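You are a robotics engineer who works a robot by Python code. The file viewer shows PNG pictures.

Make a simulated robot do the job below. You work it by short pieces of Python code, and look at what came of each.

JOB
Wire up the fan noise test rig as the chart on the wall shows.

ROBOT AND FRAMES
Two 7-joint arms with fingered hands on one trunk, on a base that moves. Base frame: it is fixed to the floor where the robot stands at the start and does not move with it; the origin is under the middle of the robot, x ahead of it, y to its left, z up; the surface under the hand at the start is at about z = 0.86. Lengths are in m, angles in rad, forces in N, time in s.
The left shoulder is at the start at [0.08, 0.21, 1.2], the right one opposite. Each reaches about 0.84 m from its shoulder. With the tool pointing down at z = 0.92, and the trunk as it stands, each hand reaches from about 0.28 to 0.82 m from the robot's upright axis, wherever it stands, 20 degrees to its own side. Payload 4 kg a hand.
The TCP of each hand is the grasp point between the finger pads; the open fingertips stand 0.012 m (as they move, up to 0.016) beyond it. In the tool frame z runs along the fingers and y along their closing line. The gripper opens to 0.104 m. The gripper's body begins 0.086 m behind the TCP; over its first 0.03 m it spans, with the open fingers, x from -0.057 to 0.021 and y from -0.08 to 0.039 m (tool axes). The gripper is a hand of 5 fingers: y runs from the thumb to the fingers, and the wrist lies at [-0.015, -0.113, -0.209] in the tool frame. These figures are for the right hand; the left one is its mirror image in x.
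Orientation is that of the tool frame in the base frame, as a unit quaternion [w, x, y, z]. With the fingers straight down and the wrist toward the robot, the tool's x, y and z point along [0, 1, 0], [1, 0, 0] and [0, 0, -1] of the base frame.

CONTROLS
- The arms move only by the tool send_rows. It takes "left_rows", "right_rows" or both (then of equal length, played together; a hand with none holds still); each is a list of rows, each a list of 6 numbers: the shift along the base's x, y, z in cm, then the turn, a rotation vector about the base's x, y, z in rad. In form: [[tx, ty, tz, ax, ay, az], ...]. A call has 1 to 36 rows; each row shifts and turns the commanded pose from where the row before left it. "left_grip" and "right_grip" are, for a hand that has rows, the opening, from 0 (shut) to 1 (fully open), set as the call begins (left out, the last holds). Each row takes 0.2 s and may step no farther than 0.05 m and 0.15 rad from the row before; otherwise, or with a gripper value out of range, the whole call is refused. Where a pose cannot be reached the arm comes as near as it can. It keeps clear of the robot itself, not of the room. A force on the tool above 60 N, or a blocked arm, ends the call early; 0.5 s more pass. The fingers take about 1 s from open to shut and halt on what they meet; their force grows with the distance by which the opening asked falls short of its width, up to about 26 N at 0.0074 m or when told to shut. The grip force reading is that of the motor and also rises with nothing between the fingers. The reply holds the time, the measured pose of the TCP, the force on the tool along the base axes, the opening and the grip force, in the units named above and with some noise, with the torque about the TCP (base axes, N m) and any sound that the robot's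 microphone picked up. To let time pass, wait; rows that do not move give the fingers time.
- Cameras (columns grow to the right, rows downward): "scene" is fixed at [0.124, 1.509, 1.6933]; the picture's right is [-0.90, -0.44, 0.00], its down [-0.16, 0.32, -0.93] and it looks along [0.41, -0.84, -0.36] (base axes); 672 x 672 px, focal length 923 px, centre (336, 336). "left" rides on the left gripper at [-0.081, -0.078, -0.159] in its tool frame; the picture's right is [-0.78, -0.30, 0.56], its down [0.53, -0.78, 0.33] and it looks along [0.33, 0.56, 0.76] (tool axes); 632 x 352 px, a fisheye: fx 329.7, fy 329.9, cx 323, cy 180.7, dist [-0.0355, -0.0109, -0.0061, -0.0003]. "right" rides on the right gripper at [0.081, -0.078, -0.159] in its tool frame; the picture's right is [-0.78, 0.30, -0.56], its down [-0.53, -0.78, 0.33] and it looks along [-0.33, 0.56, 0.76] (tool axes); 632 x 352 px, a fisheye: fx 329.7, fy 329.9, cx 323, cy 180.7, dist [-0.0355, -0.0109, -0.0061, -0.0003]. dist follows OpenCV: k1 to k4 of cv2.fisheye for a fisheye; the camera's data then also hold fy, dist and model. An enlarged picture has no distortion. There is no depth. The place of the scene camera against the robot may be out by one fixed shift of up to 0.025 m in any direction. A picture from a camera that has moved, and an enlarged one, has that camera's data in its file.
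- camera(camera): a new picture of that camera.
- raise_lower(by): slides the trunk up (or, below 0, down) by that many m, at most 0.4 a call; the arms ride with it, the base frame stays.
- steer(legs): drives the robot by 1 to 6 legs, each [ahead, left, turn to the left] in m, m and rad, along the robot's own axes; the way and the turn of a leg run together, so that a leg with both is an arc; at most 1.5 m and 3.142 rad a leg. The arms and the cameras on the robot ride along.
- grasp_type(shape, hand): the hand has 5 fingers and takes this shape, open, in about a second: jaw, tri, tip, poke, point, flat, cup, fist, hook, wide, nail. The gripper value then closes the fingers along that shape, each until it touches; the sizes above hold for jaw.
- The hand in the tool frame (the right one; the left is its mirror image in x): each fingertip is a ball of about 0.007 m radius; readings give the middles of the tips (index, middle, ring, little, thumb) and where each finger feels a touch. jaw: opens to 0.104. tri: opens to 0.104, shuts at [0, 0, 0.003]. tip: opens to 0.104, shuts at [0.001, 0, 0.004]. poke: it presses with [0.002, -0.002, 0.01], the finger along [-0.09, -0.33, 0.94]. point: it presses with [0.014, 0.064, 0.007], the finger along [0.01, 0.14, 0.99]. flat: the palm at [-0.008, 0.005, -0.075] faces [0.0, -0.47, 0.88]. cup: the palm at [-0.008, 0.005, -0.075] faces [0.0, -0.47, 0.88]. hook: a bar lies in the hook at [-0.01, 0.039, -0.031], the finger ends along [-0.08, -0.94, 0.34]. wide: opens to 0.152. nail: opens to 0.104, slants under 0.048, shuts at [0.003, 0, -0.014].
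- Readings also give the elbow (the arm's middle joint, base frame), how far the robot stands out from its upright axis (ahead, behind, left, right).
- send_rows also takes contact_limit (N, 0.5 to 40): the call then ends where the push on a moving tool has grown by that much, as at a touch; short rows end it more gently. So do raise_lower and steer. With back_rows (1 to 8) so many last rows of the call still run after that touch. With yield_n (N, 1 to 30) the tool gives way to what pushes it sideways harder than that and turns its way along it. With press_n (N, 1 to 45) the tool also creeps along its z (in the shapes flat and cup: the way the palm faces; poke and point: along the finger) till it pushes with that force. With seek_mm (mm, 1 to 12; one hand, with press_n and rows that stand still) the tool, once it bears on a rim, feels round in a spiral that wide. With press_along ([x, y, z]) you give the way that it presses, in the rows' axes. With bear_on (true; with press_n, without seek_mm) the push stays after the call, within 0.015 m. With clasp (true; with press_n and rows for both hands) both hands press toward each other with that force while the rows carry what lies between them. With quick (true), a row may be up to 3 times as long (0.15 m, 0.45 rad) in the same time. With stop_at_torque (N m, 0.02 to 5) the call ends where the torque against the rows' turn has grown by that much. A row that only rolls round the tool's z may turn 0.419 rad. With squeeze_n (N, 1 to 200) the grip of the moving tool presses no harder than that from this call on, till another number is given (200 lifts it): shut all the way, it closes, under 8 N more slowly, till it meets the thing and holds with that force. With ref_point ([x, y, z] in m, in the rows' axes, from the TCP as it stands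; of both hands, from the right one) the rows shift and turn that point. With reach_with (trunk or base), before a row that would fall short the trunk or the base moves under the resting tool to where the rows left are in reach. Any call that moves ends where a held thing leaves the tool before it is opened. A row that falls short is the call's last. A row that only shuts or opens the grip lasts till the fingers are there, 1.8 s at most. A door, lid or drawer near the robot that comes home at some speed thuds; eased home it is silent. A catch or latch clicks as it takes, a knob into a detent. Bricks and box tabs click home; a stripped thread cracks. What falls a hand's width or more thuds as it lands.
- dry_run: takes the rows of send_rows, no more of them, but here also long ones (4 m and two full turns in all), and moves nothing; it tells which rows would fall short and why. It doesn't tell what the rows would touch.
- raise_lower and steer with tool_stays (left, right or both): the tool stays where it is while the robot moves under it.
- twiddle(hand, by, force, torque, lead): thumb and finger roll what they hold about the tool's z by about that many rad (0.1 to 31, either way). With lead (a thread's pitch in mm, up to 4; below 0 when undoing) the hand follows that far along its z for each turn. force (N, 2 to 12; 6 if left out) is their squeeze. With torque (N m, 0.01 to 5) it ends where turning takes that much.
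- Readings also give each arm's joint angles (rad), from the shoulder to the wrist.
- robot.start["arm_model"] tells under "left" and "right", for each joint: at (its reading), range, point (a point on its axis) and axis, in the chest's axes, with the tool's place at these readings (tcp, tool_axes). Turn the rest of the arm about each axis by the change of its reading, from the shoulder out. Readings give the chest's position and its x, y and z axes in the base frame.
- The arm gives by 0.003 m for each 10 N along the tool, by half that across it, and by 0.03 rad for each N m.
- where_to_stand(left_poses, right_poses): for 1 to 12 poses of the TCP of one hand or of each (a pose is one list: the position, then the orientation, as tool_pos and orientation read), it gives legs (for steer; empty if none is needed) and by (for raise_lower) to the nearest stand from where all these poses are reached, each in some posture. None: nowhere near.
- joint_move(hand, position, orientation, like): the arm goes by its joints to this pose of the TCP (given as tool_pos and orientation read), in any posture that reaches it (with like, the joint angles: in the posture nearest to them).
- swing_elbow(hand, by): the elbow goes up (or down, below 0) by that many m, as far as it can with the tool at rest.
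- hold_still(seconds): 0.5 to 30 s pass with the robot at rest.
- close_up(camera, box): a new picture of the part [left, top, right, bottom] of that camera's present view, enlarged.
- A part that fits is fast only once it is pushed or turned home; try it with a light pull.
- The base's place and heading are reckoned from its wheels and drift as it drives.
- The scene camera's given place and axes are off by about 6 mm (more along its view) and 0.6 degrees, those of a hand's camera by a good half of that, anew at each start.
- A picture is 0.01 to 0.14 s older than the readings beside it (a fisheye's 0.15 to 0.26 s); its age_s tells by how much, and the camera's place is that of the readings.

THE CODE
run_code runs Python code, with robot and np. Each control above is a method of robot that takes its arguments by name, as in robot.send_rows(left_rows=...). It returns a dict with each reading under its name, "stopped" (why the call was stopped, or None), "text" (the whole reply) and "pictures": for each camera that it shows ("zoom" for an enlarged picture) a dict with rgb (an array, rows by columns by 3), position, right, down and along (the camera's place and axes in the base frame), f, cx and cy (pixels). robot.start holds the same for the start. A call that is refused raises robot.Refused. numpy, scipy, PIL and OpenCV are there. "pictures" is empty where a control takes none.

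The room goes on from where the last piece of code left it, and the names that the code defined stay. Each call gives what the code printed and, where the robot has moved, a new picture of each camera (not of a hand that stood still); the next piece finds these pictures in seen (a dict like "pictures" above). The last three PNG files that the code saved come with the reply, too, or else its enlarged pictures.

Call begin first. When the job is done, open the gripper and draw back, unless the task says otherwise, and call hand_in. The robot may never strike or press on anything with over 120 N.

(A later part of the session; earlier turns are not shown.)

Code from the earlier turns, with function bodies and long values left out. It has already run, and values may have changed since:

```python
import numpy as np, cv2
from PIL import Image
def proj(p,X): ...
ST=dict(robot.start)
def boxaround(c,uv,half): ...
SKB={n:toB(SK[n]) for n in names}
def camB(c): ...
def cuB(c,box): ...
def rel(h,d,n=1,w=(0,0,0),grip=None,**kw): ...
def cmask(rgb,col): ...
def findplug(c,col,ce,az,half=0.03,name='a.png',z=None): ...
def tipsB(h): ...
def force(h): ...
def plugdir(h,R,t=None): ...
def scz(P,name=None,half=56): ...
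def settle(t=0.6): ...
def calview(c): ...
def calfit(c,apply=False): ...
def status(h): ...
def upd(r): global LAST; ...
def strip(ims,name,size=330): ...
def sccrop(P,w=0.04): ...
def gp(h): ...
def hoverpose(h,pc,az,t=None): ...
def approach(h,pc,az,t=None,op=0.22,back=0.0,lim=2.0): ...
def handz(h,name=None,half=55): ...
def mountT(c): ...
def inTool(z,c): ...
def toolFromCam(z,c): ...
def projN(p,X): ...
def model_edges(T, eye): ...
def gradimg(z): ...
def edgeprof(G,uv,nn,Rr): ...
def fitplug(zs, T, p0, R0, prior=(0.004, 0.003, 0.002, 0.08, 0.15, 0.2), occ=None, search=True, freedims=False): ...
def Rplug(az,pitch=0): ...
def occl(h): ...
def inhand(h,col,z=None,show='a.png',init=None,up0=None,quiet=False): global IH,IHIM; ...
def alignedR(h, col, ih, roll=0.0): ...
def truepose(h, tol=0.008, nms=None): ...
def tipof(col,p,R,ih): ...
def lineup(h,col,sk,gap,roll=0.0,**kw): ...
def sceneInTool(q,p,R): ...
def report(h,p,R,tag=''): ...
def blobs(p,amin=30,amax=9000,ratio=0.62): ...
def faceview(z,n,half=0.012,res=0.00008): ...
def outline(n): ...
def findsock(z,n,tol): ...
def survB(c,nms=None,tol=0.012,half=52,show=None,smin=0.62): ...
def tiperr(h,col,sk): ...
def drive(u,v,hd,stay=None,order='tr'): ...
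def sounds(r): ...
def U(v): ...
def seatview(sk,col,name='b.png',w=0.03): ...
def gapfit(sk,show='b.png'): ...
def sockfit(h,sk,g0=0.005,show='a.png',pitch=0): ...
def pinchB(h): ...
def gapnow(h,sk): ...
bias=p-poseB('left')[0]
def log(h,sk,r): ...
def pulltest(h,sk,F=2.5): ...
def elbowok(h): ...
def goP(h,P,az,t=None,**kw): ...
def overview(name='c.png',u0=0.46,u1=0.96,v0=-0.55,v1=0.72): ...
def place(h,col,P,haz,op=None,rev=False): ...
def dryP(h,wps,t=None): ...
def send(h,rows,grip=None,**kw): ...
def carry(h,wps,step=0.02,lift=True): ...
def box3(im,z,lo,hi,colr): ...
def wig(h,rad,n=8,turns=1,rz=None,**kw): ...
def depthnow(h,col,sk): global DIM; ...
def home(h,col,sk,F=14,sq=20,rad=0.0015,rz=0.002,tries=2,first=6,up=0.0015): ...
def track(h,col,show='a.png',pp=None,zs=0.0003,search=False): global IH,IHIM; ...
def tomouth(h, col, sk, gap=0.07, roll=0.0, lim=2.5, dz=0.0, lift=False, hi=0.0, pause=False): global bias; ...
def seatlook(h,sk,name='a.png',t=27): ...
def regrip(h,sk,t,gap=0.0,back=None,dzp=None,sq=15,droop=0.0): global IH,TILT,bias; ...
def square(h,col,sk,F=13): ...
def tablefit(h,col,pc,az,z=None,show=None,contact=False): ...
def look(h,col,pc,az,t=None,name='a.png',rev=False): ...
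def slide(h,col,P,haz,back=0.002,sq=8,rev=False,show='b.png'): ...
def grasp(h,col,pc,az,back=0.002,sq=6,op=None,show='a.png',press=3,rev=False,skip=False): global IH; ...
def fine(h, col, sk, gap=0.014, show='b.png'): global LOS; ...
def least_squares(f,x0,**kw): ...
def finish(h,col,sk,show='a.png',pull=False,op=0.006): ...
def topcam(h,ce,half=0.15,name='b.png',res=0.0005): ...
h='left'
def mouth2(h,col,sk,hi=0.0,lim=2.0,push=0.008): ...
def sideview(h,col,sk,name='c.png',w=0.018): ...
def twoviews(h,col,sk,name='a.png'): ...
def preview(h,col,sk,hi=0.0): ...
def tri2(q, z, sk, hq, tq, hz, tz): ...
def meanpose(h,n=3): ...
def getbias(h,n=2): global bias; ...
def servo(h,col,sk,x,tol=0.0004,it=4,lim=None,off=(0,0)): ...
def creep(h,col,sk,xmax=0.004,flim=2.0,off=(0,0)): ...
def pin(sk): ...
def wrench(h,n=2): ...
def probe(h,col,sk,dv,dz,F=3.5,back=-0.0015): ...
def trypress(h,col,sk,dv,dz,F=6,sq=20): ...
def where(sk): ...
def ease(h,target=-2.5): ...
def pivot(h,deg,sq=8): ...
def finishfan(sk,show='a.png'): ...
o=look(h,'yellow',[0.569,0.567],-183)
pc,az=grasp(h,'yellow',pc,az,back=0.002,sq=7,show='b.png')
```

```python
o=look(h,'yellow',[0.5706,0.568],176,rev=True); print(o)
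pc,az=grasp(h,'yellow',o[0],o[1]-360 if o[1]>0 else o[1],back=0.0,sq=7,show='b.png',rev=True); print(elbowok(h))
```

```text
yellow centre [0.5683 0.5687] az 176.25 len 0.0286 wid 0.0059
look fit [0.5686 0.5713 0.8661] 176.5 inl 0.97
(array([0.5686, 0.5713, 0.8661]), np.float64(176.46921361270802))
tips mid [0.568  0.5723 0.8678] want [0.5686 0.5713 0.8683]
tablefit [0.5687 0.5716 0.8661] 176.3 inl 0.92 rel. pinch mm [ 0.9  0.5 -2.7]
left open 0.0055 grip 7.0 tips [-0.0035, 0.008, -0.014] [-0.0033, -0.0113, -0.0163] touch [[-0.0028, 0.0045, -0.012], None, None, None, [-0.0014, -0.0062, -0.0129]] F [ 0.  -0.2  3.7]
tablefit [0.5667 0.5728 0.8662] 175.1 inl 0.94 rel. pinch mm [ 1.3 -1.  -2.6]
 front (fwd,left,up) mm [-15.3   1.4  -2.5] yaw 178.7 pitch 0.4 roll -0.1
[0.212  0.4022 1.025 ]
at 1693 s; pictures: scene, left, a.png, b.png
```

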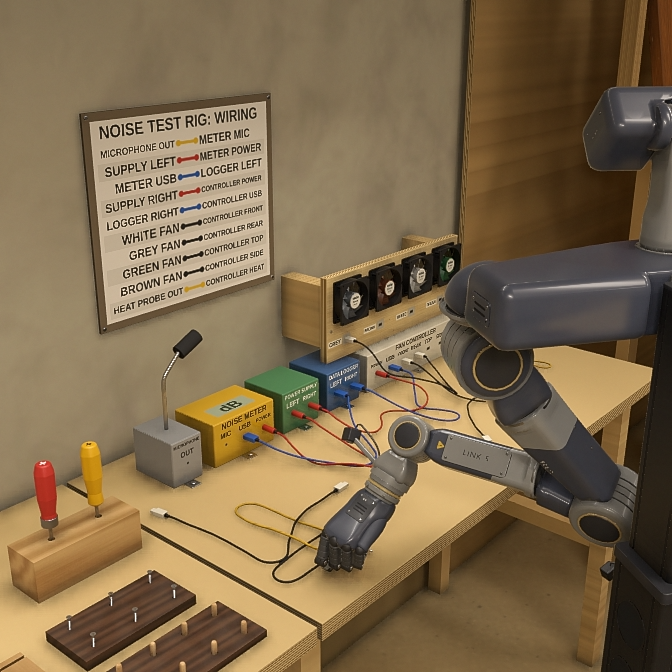

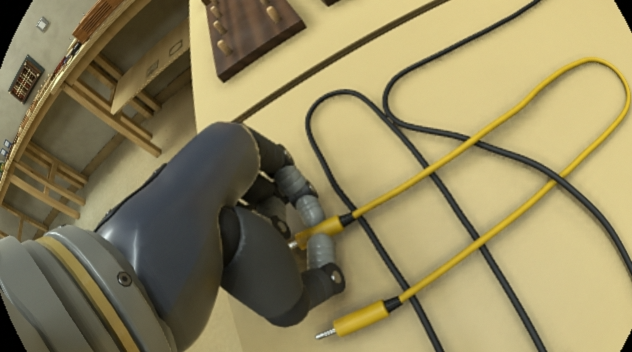

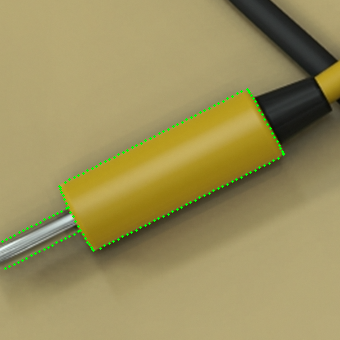

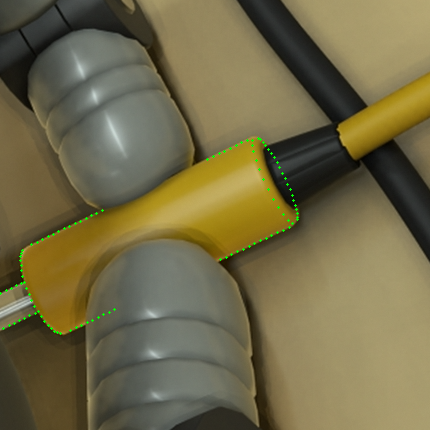

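```python
ok=carry(h,[([0.60,0.58,0.97],-30),([0.70,0.59,1.07],-80),([0.82,0.56,1.08],-120)],step=0.025)
settle(0.5); dryP(h,[([0.84,0.50,1.0],-125),([0.84,0.55,0.92],-130),([0.84,0.58,0.868],-135)])
Image.fromarray(sccrop(np.array([0.76,0.53,0.93]),0.19)['rgb']).save('a.png')
```

```text
carried, opening 0.0024
3 every row is in reach
at 1700 s; pictures: scene, left, a.png
```

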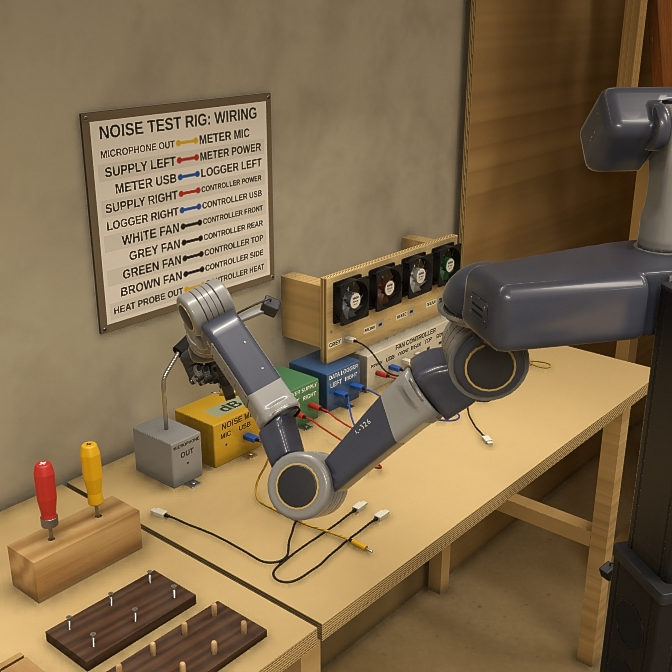

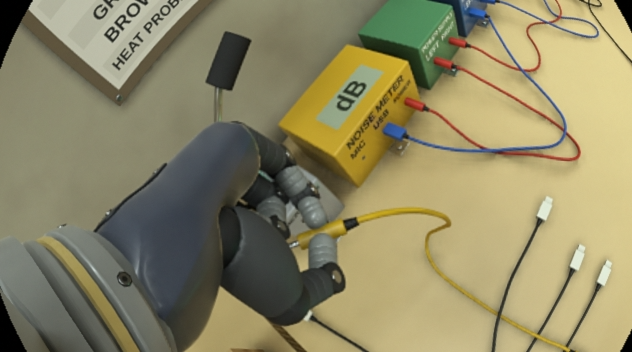

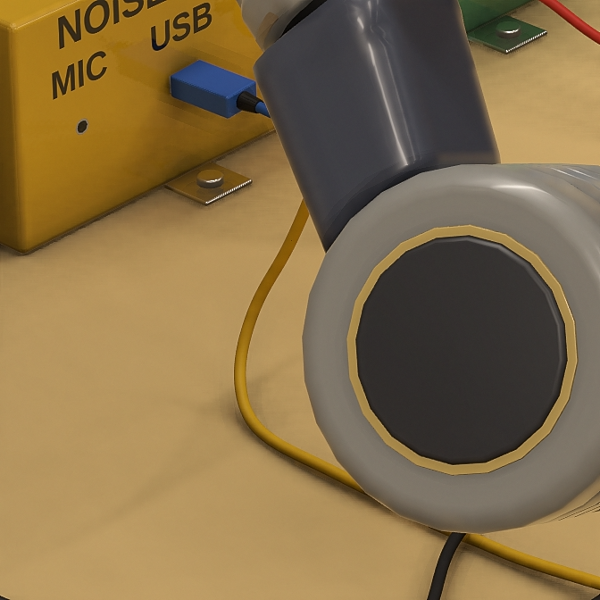

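```python
goP(h,[0.84,0.55,0.97],-130,step=0.03); goP(h,[0.84,0.575,0.89],-140,step=0.025); print(ST['left_opening'])
c2,a2=place(h,'yellow',[0.842,0.58],-142,rev=True); rel(h,[0,0,0.06],n=3)
goP(h,[0.76,0.52,0.97],-70,t=15); goP(h,[0.74,0.50,0.96],0,t=20); settle(); topcam(h,[0.80,0.53],0.11,'b.png',res=0.0004); overview('c.png')
```

```text
0.0025
tablefit [0.8423 0.5804 0.866 ] 20.6 inl 0.58 rel. pinch mm [-0.2  1.7 -4.2]
at 1715 s; pictures: scene, left, b.png, c.png
```

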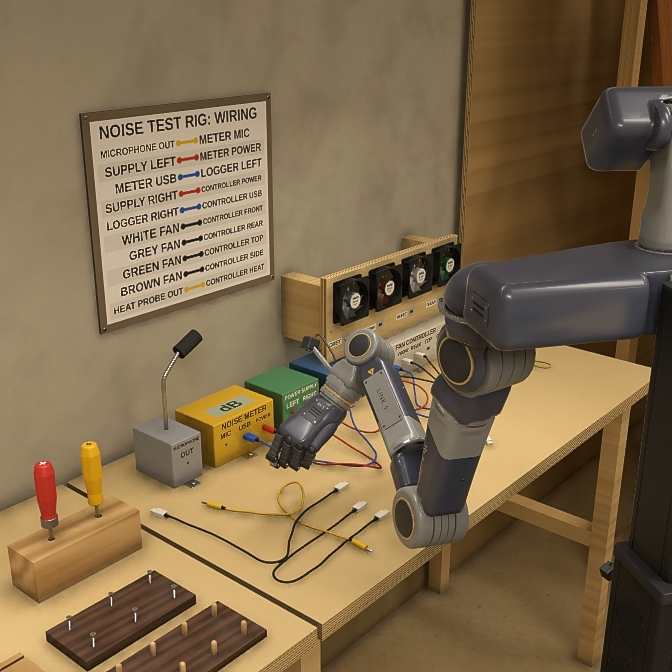

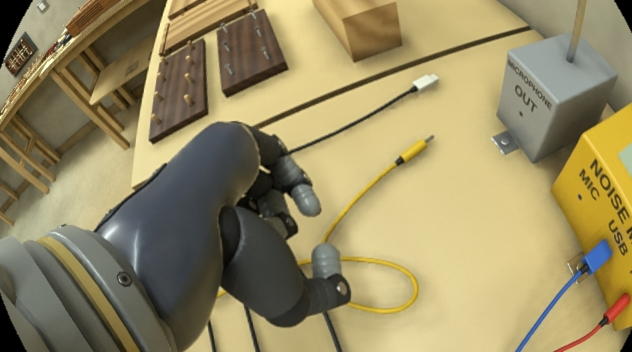

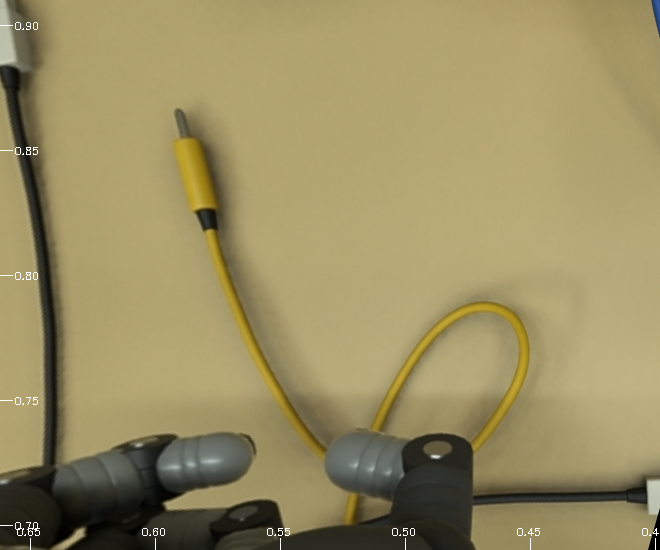

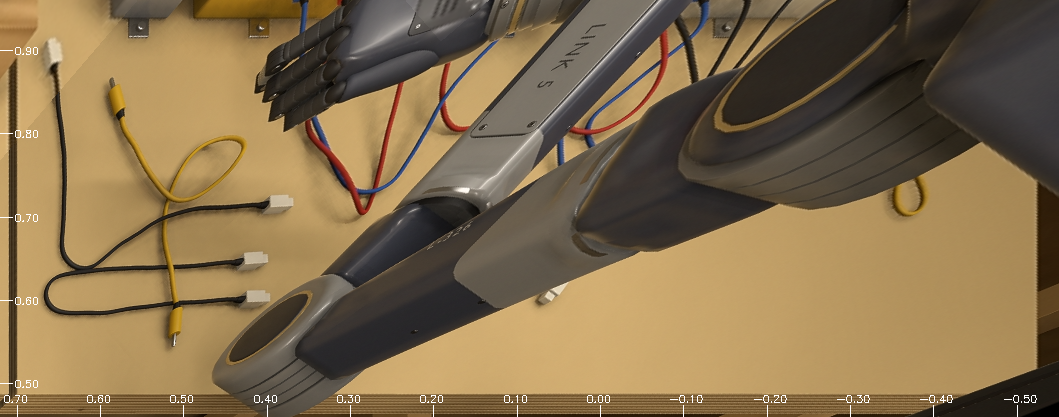

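```python
TILT=23
dryP(h,[([0.84,0.584,0.868],14),([0.86,0.5513,0.903],0),([0.928,0.5513,0.903],0)])
o=look(h,'yellow',[0.840,0.584],14); print(o)
pc,az=grasp(h,'yellow',*o,back=0.004,sq=7,show='b.png')
if 0.003<ST['left_opening']<0.007:
    ok=carry(h,[([0.85,0.555,0.902],0)])
    if ok: q,z=preview(h,'yellow','mic')
```

```text
4 every row is in reach
yellow centre [0.8386 0.5806] az 15.75 len 0.0289 wid 0.0061
look fit [0.8377 0.5831 0.8658] 14.7 inl 0.99
(array([0.8377, 0.5831, 0.8658]), np.float64(14.744957323154832))
tips mid [0.8336 0.58   0.8674] want [0.8339 0.5821 0.8683]
tablefit [0.8361 0.5847 0.8662] 14.9 inl 0.96 rel. pinch mm [ 3.2  1.7 -3.8]
left open 0.0042 grip 6.7 tips [-0.0035, 0.0075, -0.0143] [-0.0026, -0.0118, -0.0154] touch [[-0.0025, 0.0048, -0.0111], None, None, None, [-0.0029, -0.0072, -0.013]] F [0.4 0.  3.2]
tablefit [0.8371 0.581  0.8662] 12.4 inl 0.93 rel. pinch mm [ 3.4 -0.4 -2.6]
 front (fwd,left,up) mm [17.4 -1.2 -2.7] yaw -2.4 pitch -0.3 roll 0.2
carried, opening 0.0034
track inl 0.92 front (fwd,left,up) mm [17.7 -1.5 -3. ] yaw -2.2 pitch 0.6 roll 0.2
truepose ['mic', 'mMIC'] shift mm [ 0.   0.4 -0.5] vs tcp reading [ 0.2 -0.4 -1. ] maxres 0.3
tip-socket mm [-48.8  -1.5  -0.8] axis [1.    0.001 0.019] open 0.0034
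track inl 0.92 front (fwd,left,up) mm [17.6 -1.4 -3.2] yaw -2.5 pitch 1.2 roll 0.2
fine: tip-socket [-13.1   0.1  -0. ] score 0.82 socket shift [-0.6  0.7  0. ]
left open 0.0034 grip 3.2 tips [-0.0034, 0.0071, -0.0132] [-0.0024, -0.0133, -0.0151] touch [[-0.0036, 0.0025, -0.0121], None, None, None, [-0.0019, -0.0072, -0.0127]] F [ 0.4 -0.1  0.4]
scene px: hole [258.3268 279.3964] 3mm off [291.9448 295.2071] LOS [ 0.1514  0.4097 -0.8996]
at 1733 s; pictures: scene, left, b.png, a.png
```

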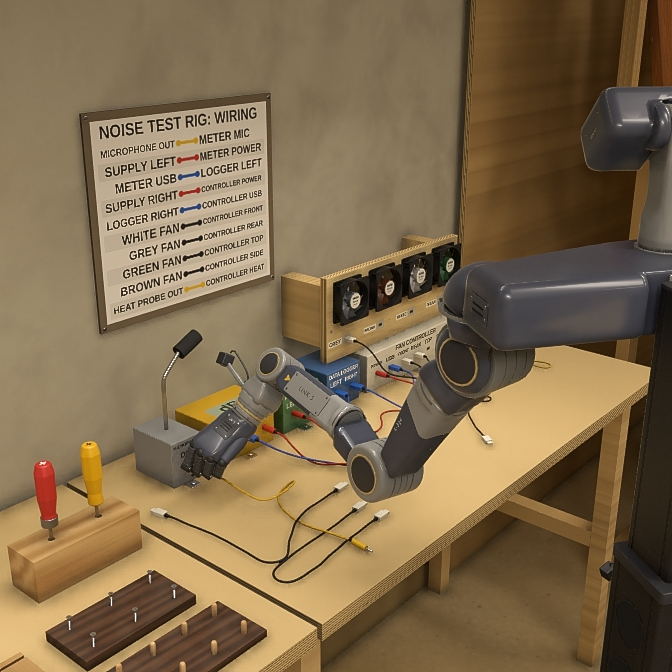

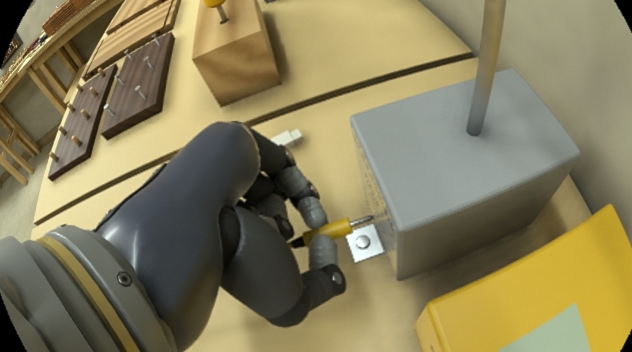

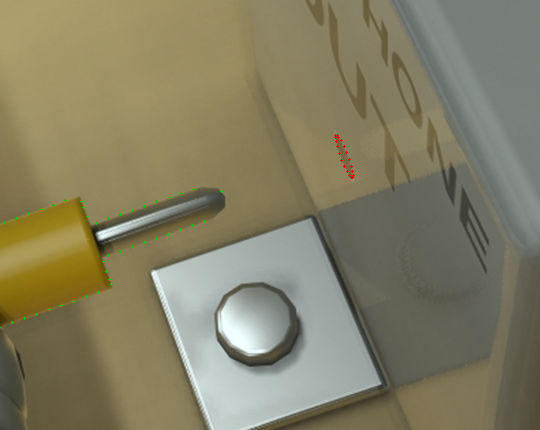

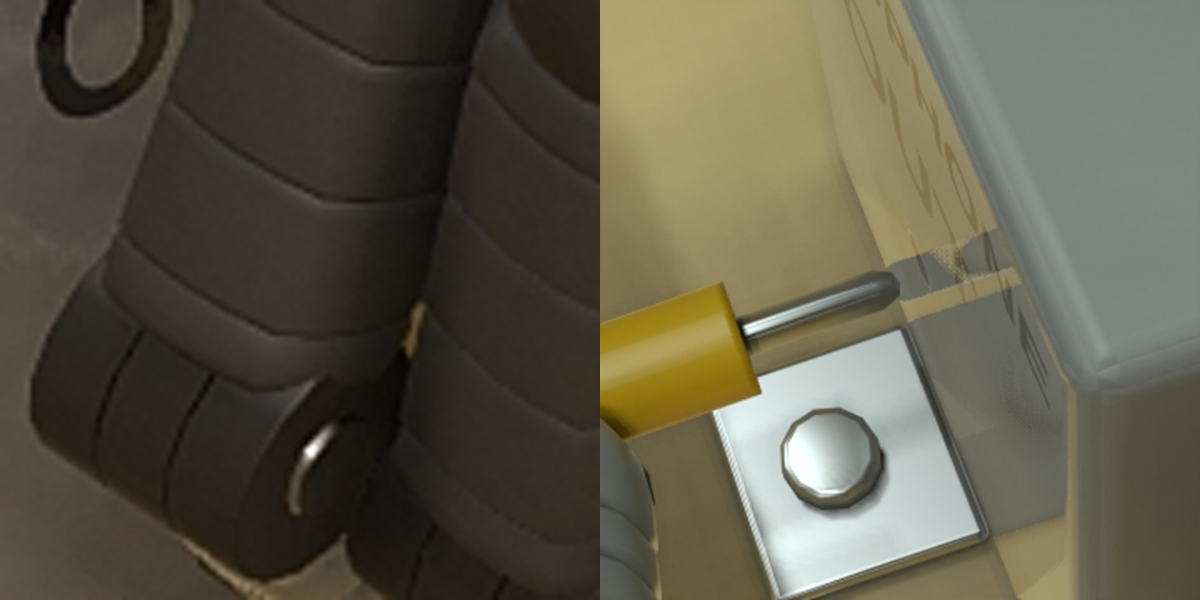

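```python
print(tiperr(h,'yellow','mic')+bias*1000,pin('mic'))
def handview(h,sk,name='a.png'):
    L=camB(h); z=cuB(h,boxaround(h,proj(L,SKB[sk]-[0.002,0,0]),26)); c=proj(z,SKB[sk]-[0.002,0,0]).astype(int)
    x0,y0=c[0]-130,c[1]-110; im=cv2.resize(z['rgb'][y0:y0+220,x0:x0+260],None,fx=3,fy=3,interpolation=cv2.INTER_CUBIC).astype(np.float32)
    lo,hi=np.percentile(im,1),np.percentile(im,99); im=np.clip((im-lo)/(hi-lo)*255,0,255).astype(np.uint8)
    if name: Image.fromarray(im).save(name)
    S=SKB[sk]; print('px/mm: u',((proj(z,S+[0.001,0,0])-proj(z,S))*3).round(1),'v',((proj(z,S+[0,0.001,0])-proj(z,S))*3).round(1),'z',((proj(z,S+[0,0,0.001])-proj(z,S))*3).round(1)); return im
e=tiperr(h,'yellow','mic')/1000+bias
rel(h,[0.001,0.0008,np.clip(0.0005-e[2],-0.001,0.0015)],n=2); settle(0.5); print(tiperr(h,'yellow','mic')+bias*1000); handview(h,'mic')
```

```text
[-3.3354 -0.4543  0.8154] [-35.    0.4   3.4]
[-3.0236  1.5454 -0.5275]
px/mm: u [ 35.5 -12.2] v [-13.3 -31.9] z [ -2.1 -15.7]
at 1734 s; pictures: scene, a.png
```

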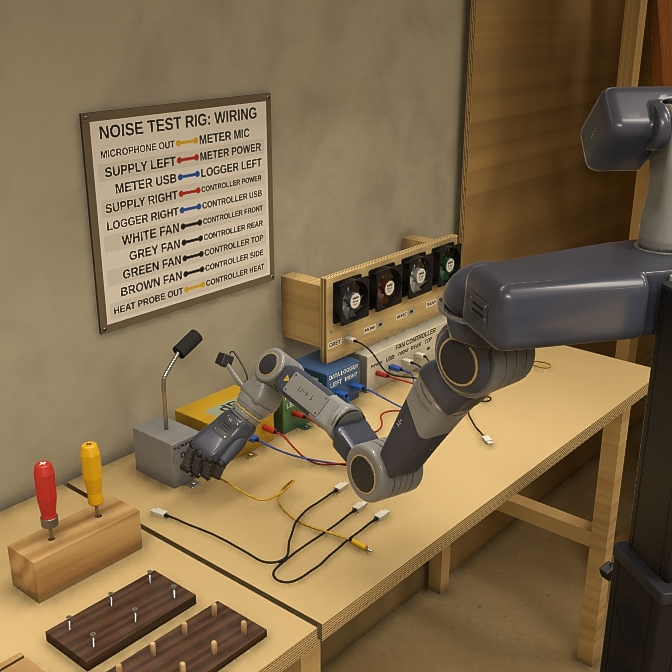

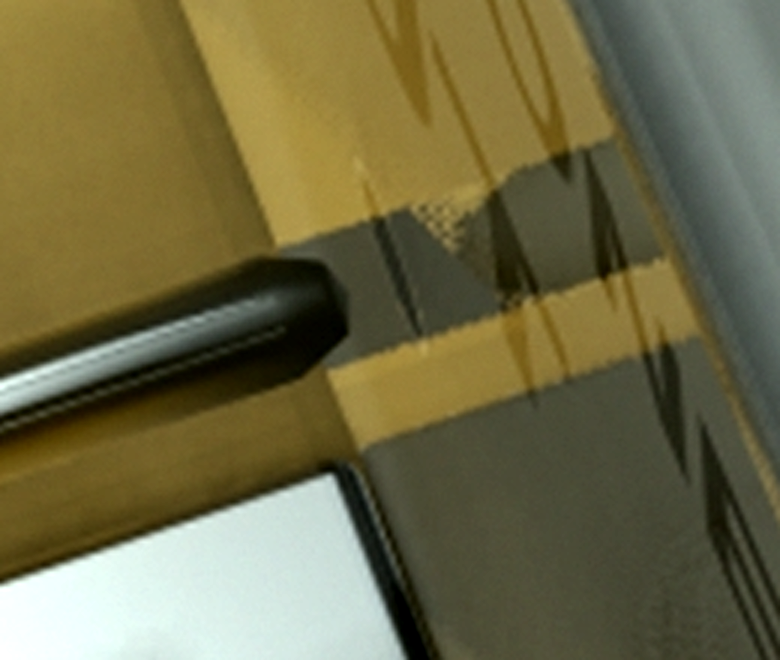

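```python
rel(h,[0.001,0.0,0.0008],n=2); settle(0.5); print(tiperr(h,'yellow','mic')+bias*1000); a=handview(h,'mic',None)
rel(h,[0.0025,0.0,0.0],n=4); settle(0.5); print(tiperr(h,'yellow','mic')+bias*1000,depthnow(h,'yellow','mic'),force(h)); b=handview(h,'mic',None); Image.fromarray(np.hstack([a,b])[::1,::1]).resize((1170,495)).save('a.png')
```

```text
[-1.685  -0.3891 -0.0826]
px/mm: u [ 35.2 -12.1] v [-13.1 -31.7] z [ -2.2 -15.5]
[ 0.5166  1.1956 -0.7378] (np.float64(13.318215795613542), 0.8849557522123894) [-0.1705  0.2663  0.1   ]
px/mm: u [ 35.1 -12. ] v [-12.8 -31.8] z [ -2.6 -15.2]
at 1737 s; pictures: scene, left, a.png
```

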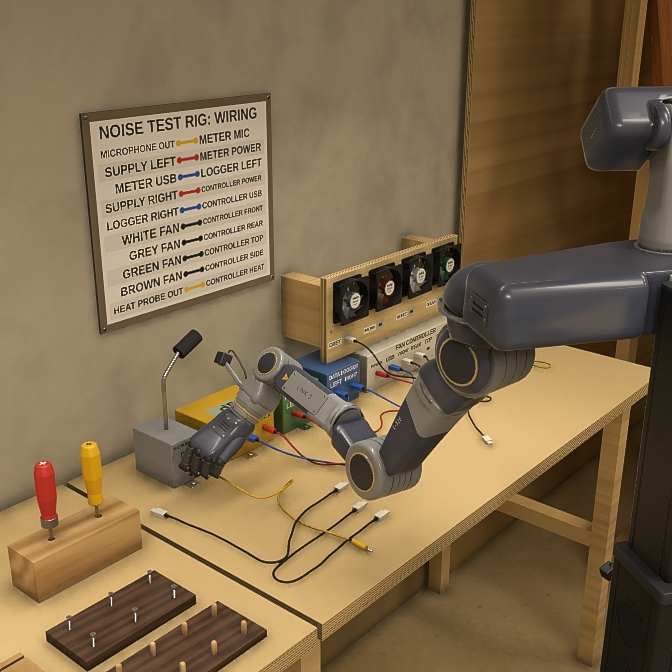

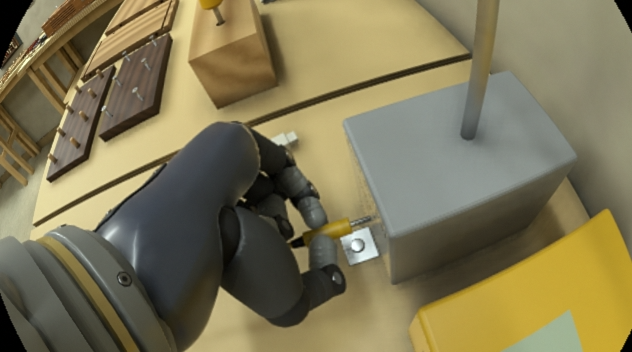

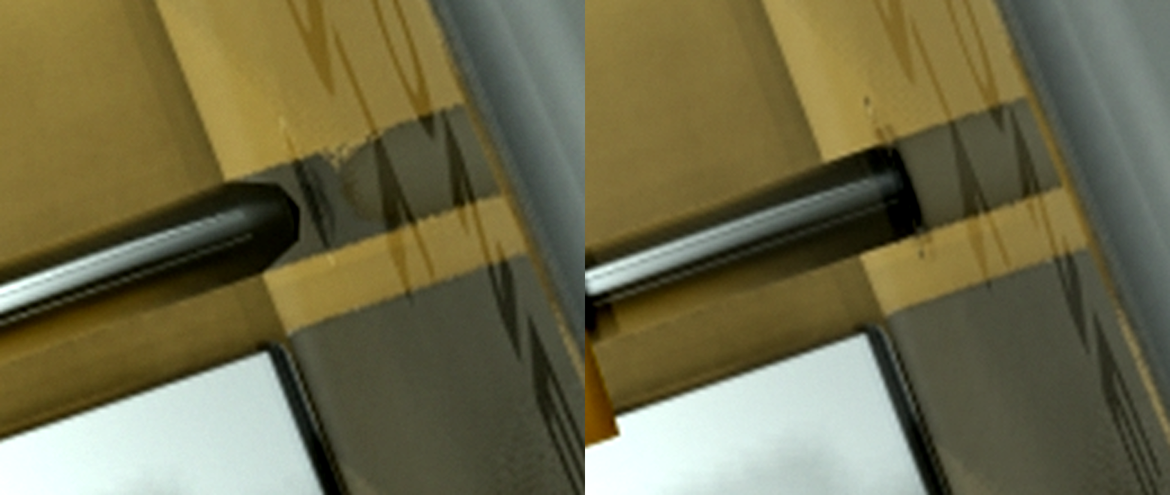

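```python
r=rel(h,[0.004,0,0.0003],n=6,contact_limit=1.5); settle(0.5); g=depthnow(h,'yellow','mic'); print(g,pin('mic'))
if g[0]<11.8:
    rel(h,[0,0,0],n=5,grip=0.0,squeeze_n=20); status(h)
    ok=home(h,'yellow','mic',up=0.0,rad=0.001,rz=0.0013,tries=2); print(ok); Image.fromarray(DIM).save('b.png')
    if ok: g=finish(h,'yellow','mic')
else: handview(h,'mic')
```

```text
(np.float64(10.903930639649563), 0.8189655172413793) [-28.3   0.1   4.4]
left open 0.0029 grip 8.9 tips [-0.0034, 0.0071, -0.0132] [-0.0023, -0.0115, -0.0154] touch [[-0.0032, 0.002, -0.0102], None, None, None, [-0.0038, -0.0065, -0.012]] F [-0.4 -1.2  0. ]
pinch [-24.4   1.6   2. ] gap 6.9 (0.82) F [-3.6 -0.7 -1.3] op 0.0013 g 19.9 [] 
pinch [-16.8   0.6   3.1] gap 1.0 (0.93) F [-9.1  0.4 -0.5] op 0.0013 g 20.2 ['heard: snap'] 
True
square [-16.4   0.7   2.8] [-13.7   1.1  -0.1] gap 1.0
mic gap mm 0.1 score 4.0
at 1755 s; pictures: scene, left, b.png, a.png
```

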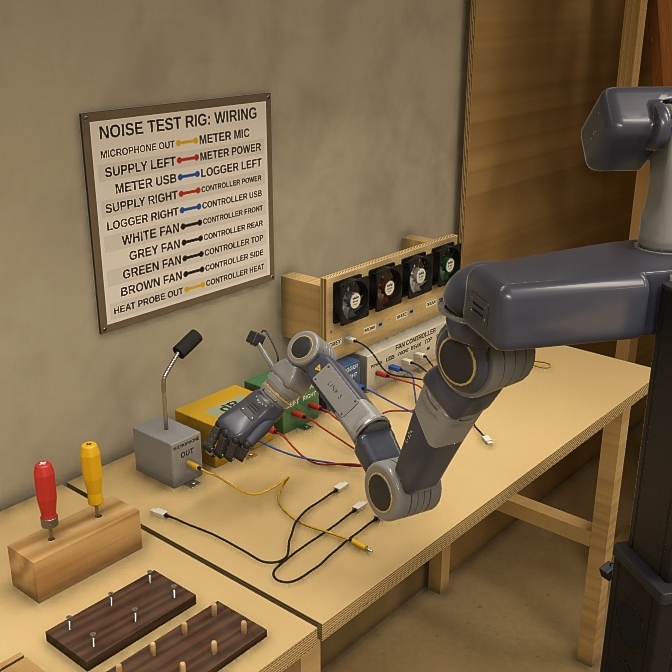

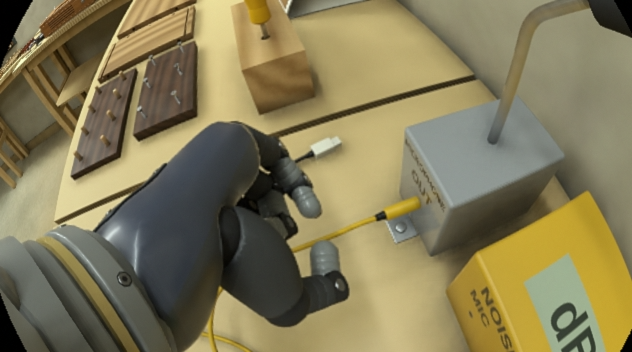

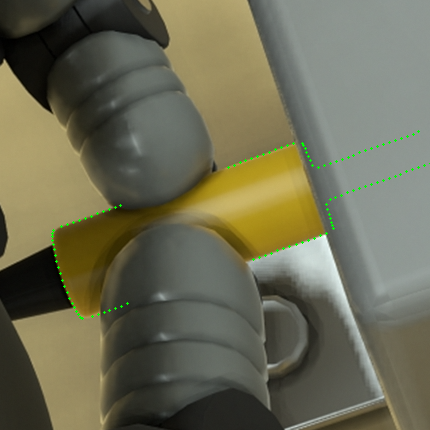

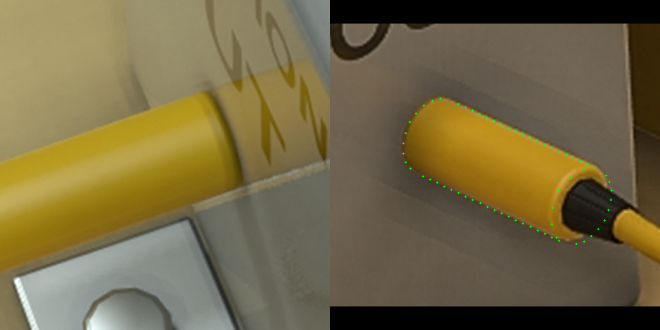

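```python
TILT=15
goP(h,[0.74,0.42,1.0],-30); o=look(h,'white',[0.715,0.39],-90); print(o)
Image.fromarray(sccrop(np.array([0.72,0.53,0.87]),0.15)['rgb']).save('b.png')
dryP(h,[([0.715,0.39,0.868],-90),([0.70,0.45,1.0],-90),([0.74,0.56,1.12],-70),([0.83,0.63,1.2],-50)])
```

```text
white centre [0.7174 0.3891] az -88.0 len 0.0306 wid 0.0144
look fit [0.7156 0.3933 0.8654] -88.0 inl 0.84
(array([0.7156, 0.3933, 0.8654]), np.float64(-87.97413150022285))
7 every row is in reach
at 1760 s; pictures: scene, left, a.png, b.png
```

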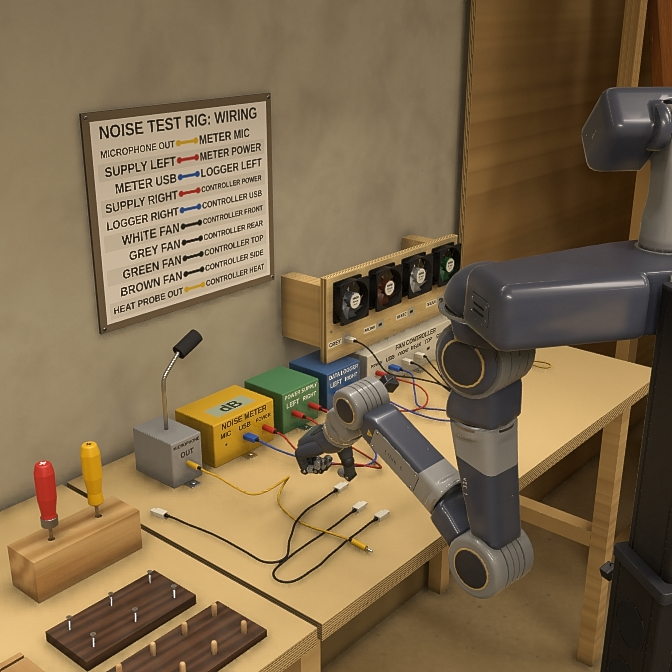

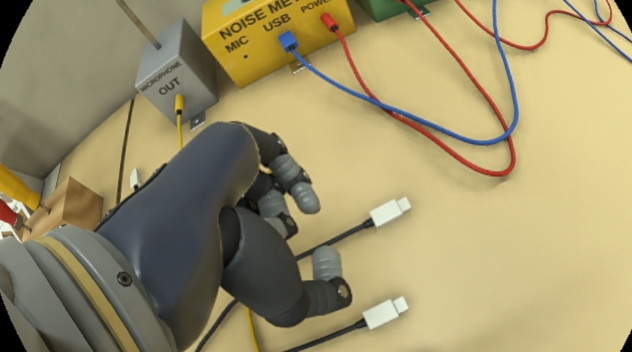

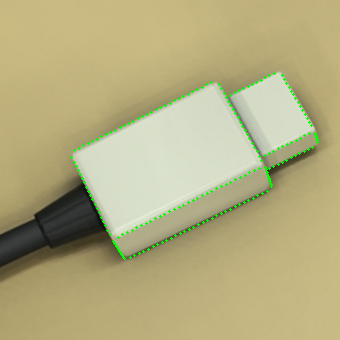

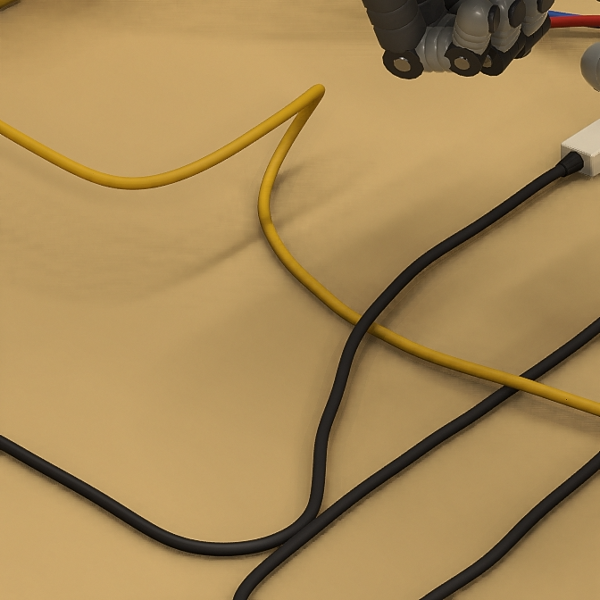

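```python
pc,az=grasp(h,'white',*o,back=0.003,sq=14,show='b.png')
if 0.007<ST['left_opening']<0.0112:
    ok=carry(h,[([0.70,0.45,1.0],-90),([0.73,0.57,1.10],-70)],step=0.02)
    r=upd(robot.raise_lower(by=0.18)); print(pinchB(h),ST['left_opening'])
    dryP(h,[([0.78,0.65,1.33],-60),([0.78,0.65,1.40],-60),([0.66,0.58,1.41],-60)])
    goP(h,[0.78,0.65,1.33],-60,step=0.012); goP(h,[0.78,0.65,1.40],-60,step=0.012); settle(1.5); print(ST['left_opening'])
    Image.fromarray(sccrop(np.array([0.78,0.65,0.91]),0.08)['rgb']).save('a.png')
```

```text
tips mid [0.7151 0.3951 0.8673] want [0.7155 0.3963 0.8683]
tablefit [0.7149 0.3933 0.8653] -87.7 inl 0.83 rel. pinch mm [ 0.2 -0.6 -3.2]
left open 0.0098 grip 14.0 tips [-0.0023, 0.0106, -0.0141] [-0.0033, -0.0146, -0.0154] touch [[-0.0001, 0.0075, -0.0092], None, None, None, [-0.0006, -0.008, -0.0116]] F [1.2 0.2 3.6]
tablefit [0.7149 0.3927 0.8657] -85.7 inl 0.81 rel. pinch mm [ 4.3  1.2 -3.1]
 front (fwd,left,up) mm [15.3  1.7 -3.1] yaw 1.7 pitch -0.1 roll 0.8
carried, opening 0.0089
[0.728  0.5718 1.2789] 0.0085
4 every row is in reach
0.0085
at 1787 s; pictures: scene, right, left, b.png, a.png
```

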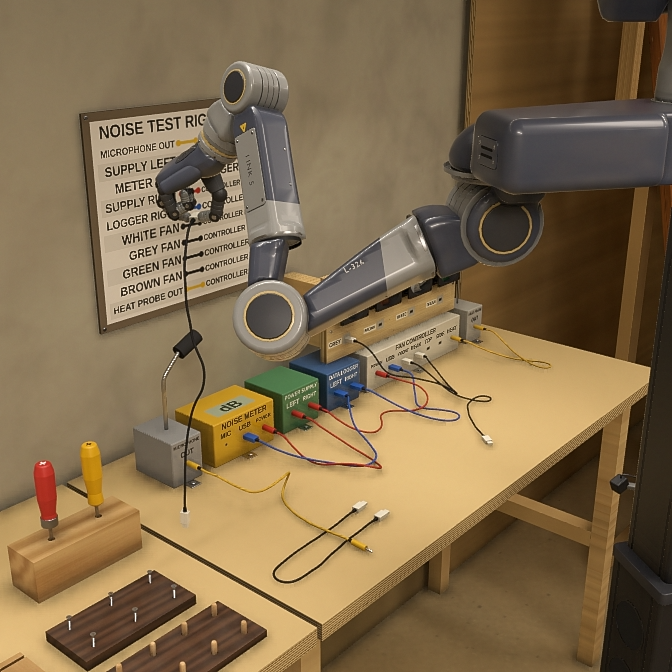

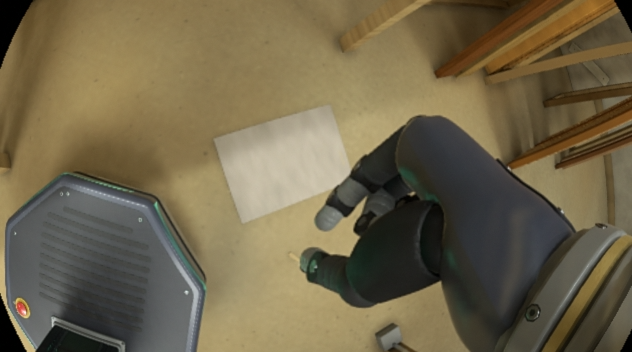

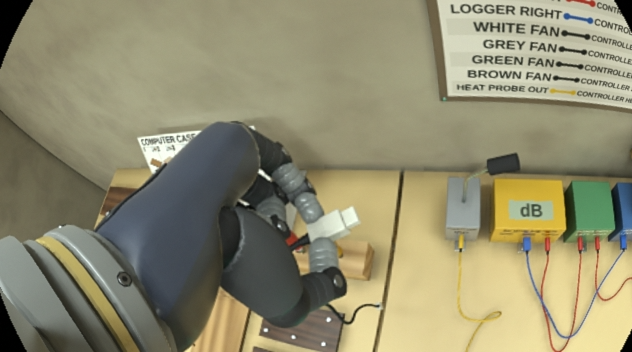

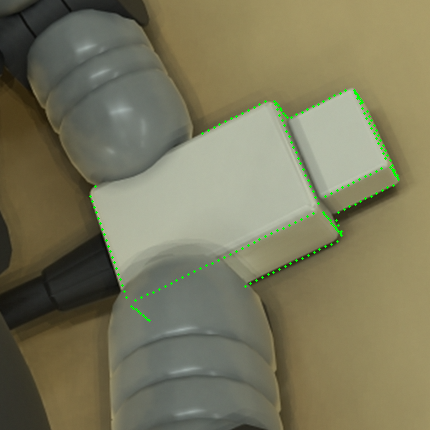

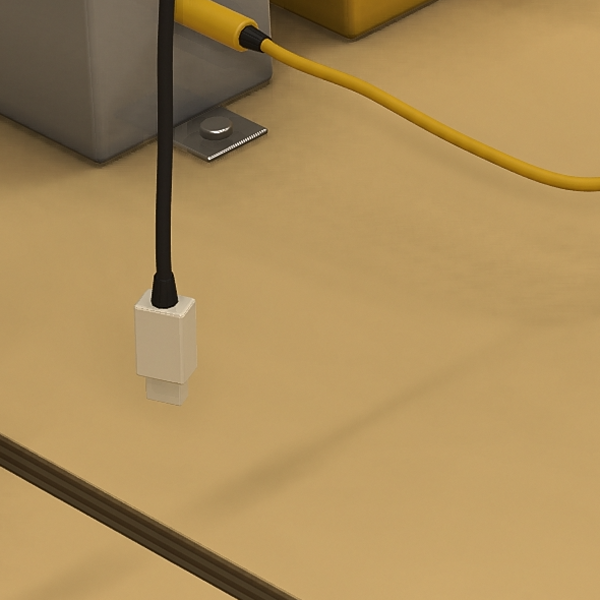

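```python
rel(h,[0,0,0],n=2,grip=0.0,squeeze_n=14)
goP(h,[0.68,0.58,1.415],-60,step=0.01,astep=0.06); settle(1.0)
drive(0.162,-0.30,-35); settle(1.5); print(pinchB(h),ST['left_opening'])
dryP(h,[([0.74,-0.16,1.41],-55),([0.82,-0.27,1.385],-50)])
rel(h,[0,0,0],n=2,grip=0.0,squeeze_n=14)
goP(h,[0.74,-0.16,1.41],-55,step=0.01,astep=0.06); goP(h,[0.82,-0.27,1.385],-50,step=0.01,astep=0.06); settle(2.0); print(ST['left_opening'],pinchB(h))
q=sccrop(np.array([0.80,-0.25,0.90]),0.06); L=camB(h); z=cuB(h,boxaround(h,proj(L,[0.80,-0.25,0.90]),26)); strip([q,z],'a.png',600)
print(z['right'],z['down'])
```

```text
base [  0.1537  -0.2924 -35.2481] None
[ 0.6681 -0.1229  1.4173] 0.0085
3 every row is in reach
0.0082 [ 0.821  -0.2693  1.3879]
[ 0.346  -0.8753 -0.338 ] [-0.8722 -0.1673 -0.4597]
at 1808 s; pictures: scene, right, left, a.png
```

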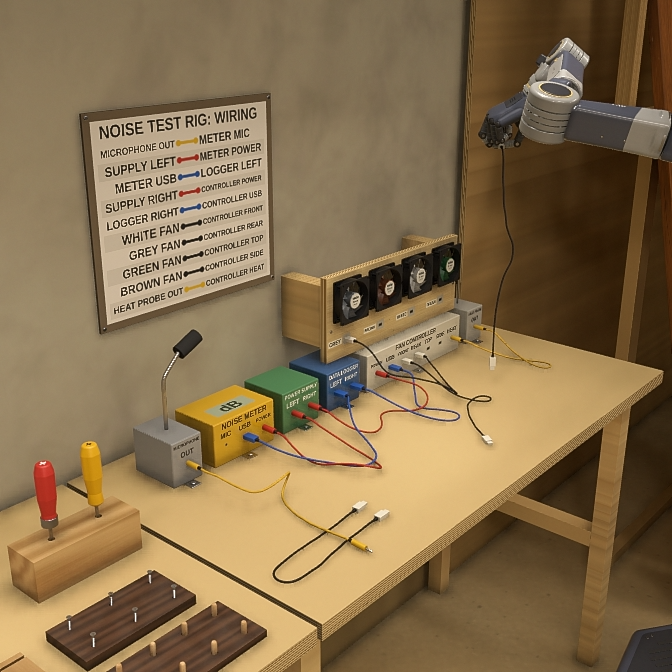

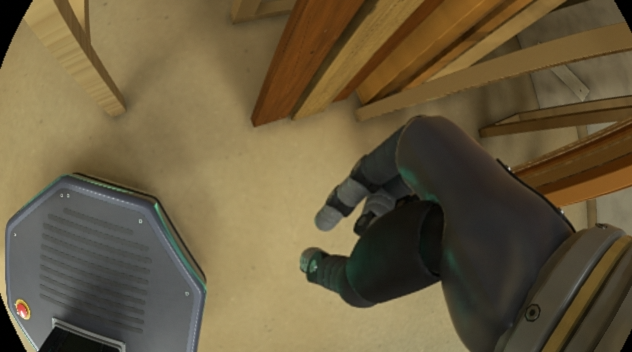

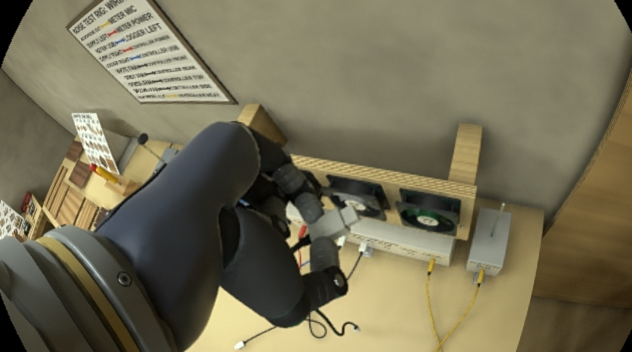

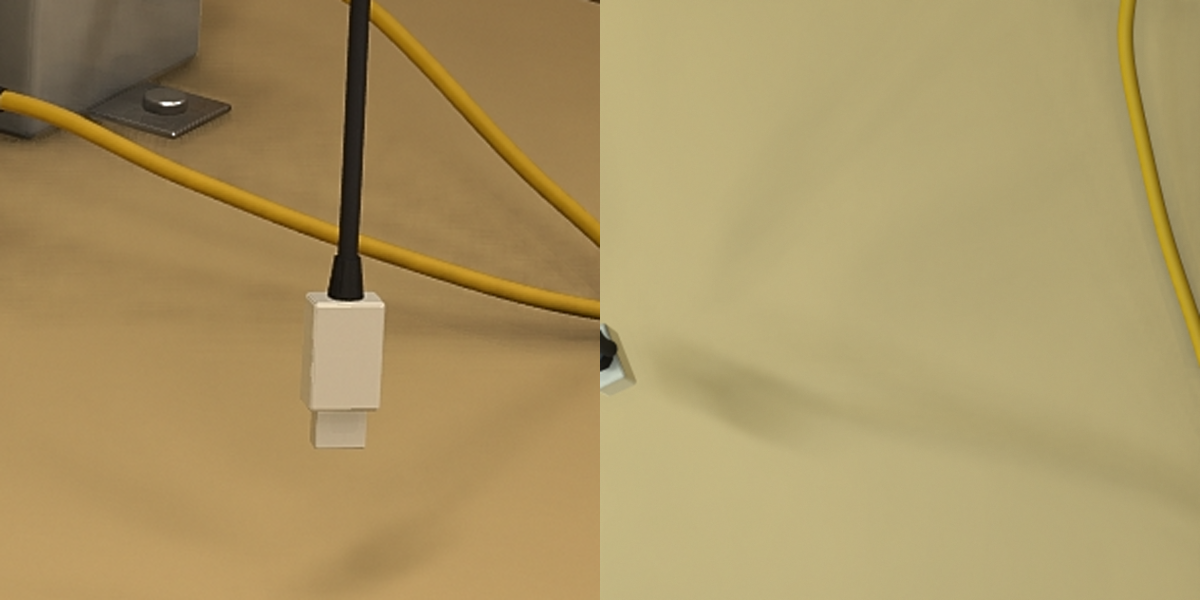

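```python
dryP(h,[([0.832,-0.295,1.375],-50),([0.828,-0.29,1.353],-50),([0.78,-0.23,1.31],-50),([0.72,-0.14,1.27],-50),([0.69,0.0,1.18],-30),([0.67,0.10,1.02],10)])
goP(h,[0.832,-0.295,1.375],-50,step=0.008); settle(1.5)
goP(h,[0.826,-0.288,1.352],-50,step=0.005); goP(h,[0.78,-0.23,1.32],-50,step=0.008); goP(h,[0.72,-0.14,1.27],-50,step=0.01); settle(0.5)
Image.fromarray(sccrop(np.array([0.785,-0.23,0.88]),0.07)['rgb']).save('a.png')
goP(h,[0.69,0.0,1.18],-30,step=0.015); goP(h,[0.67,0.10,1.02],10,step=0.015); print(elbowok(h))
r=upd(robot.raise_lower(by=1.2615-ST['chest position'][2],tool_stays='left')); print(r['stopped'],ST['chest position'],pinchB(h),elbowok(h),ST['left_opening'])
track(h,'white',search=True,show='b.png',zs=0.001,pp=0.2)
```

```text
9 every row is in reach
[ 0.3651 -0.1346  1.1426]
None [0.0622, -0.3377, 1.2613] [0.6685 0.1004 1.0184] [ 0.4211 -0.0653  0.9923] 0.009
track inl 0.78 front (fwd,left,up) mm [15.5  3.5 -2.9] yaw 4.5 pitch 7.6 roll -0.6
at 1834 s; pictures: scene, right, left, a.png, b.png
```

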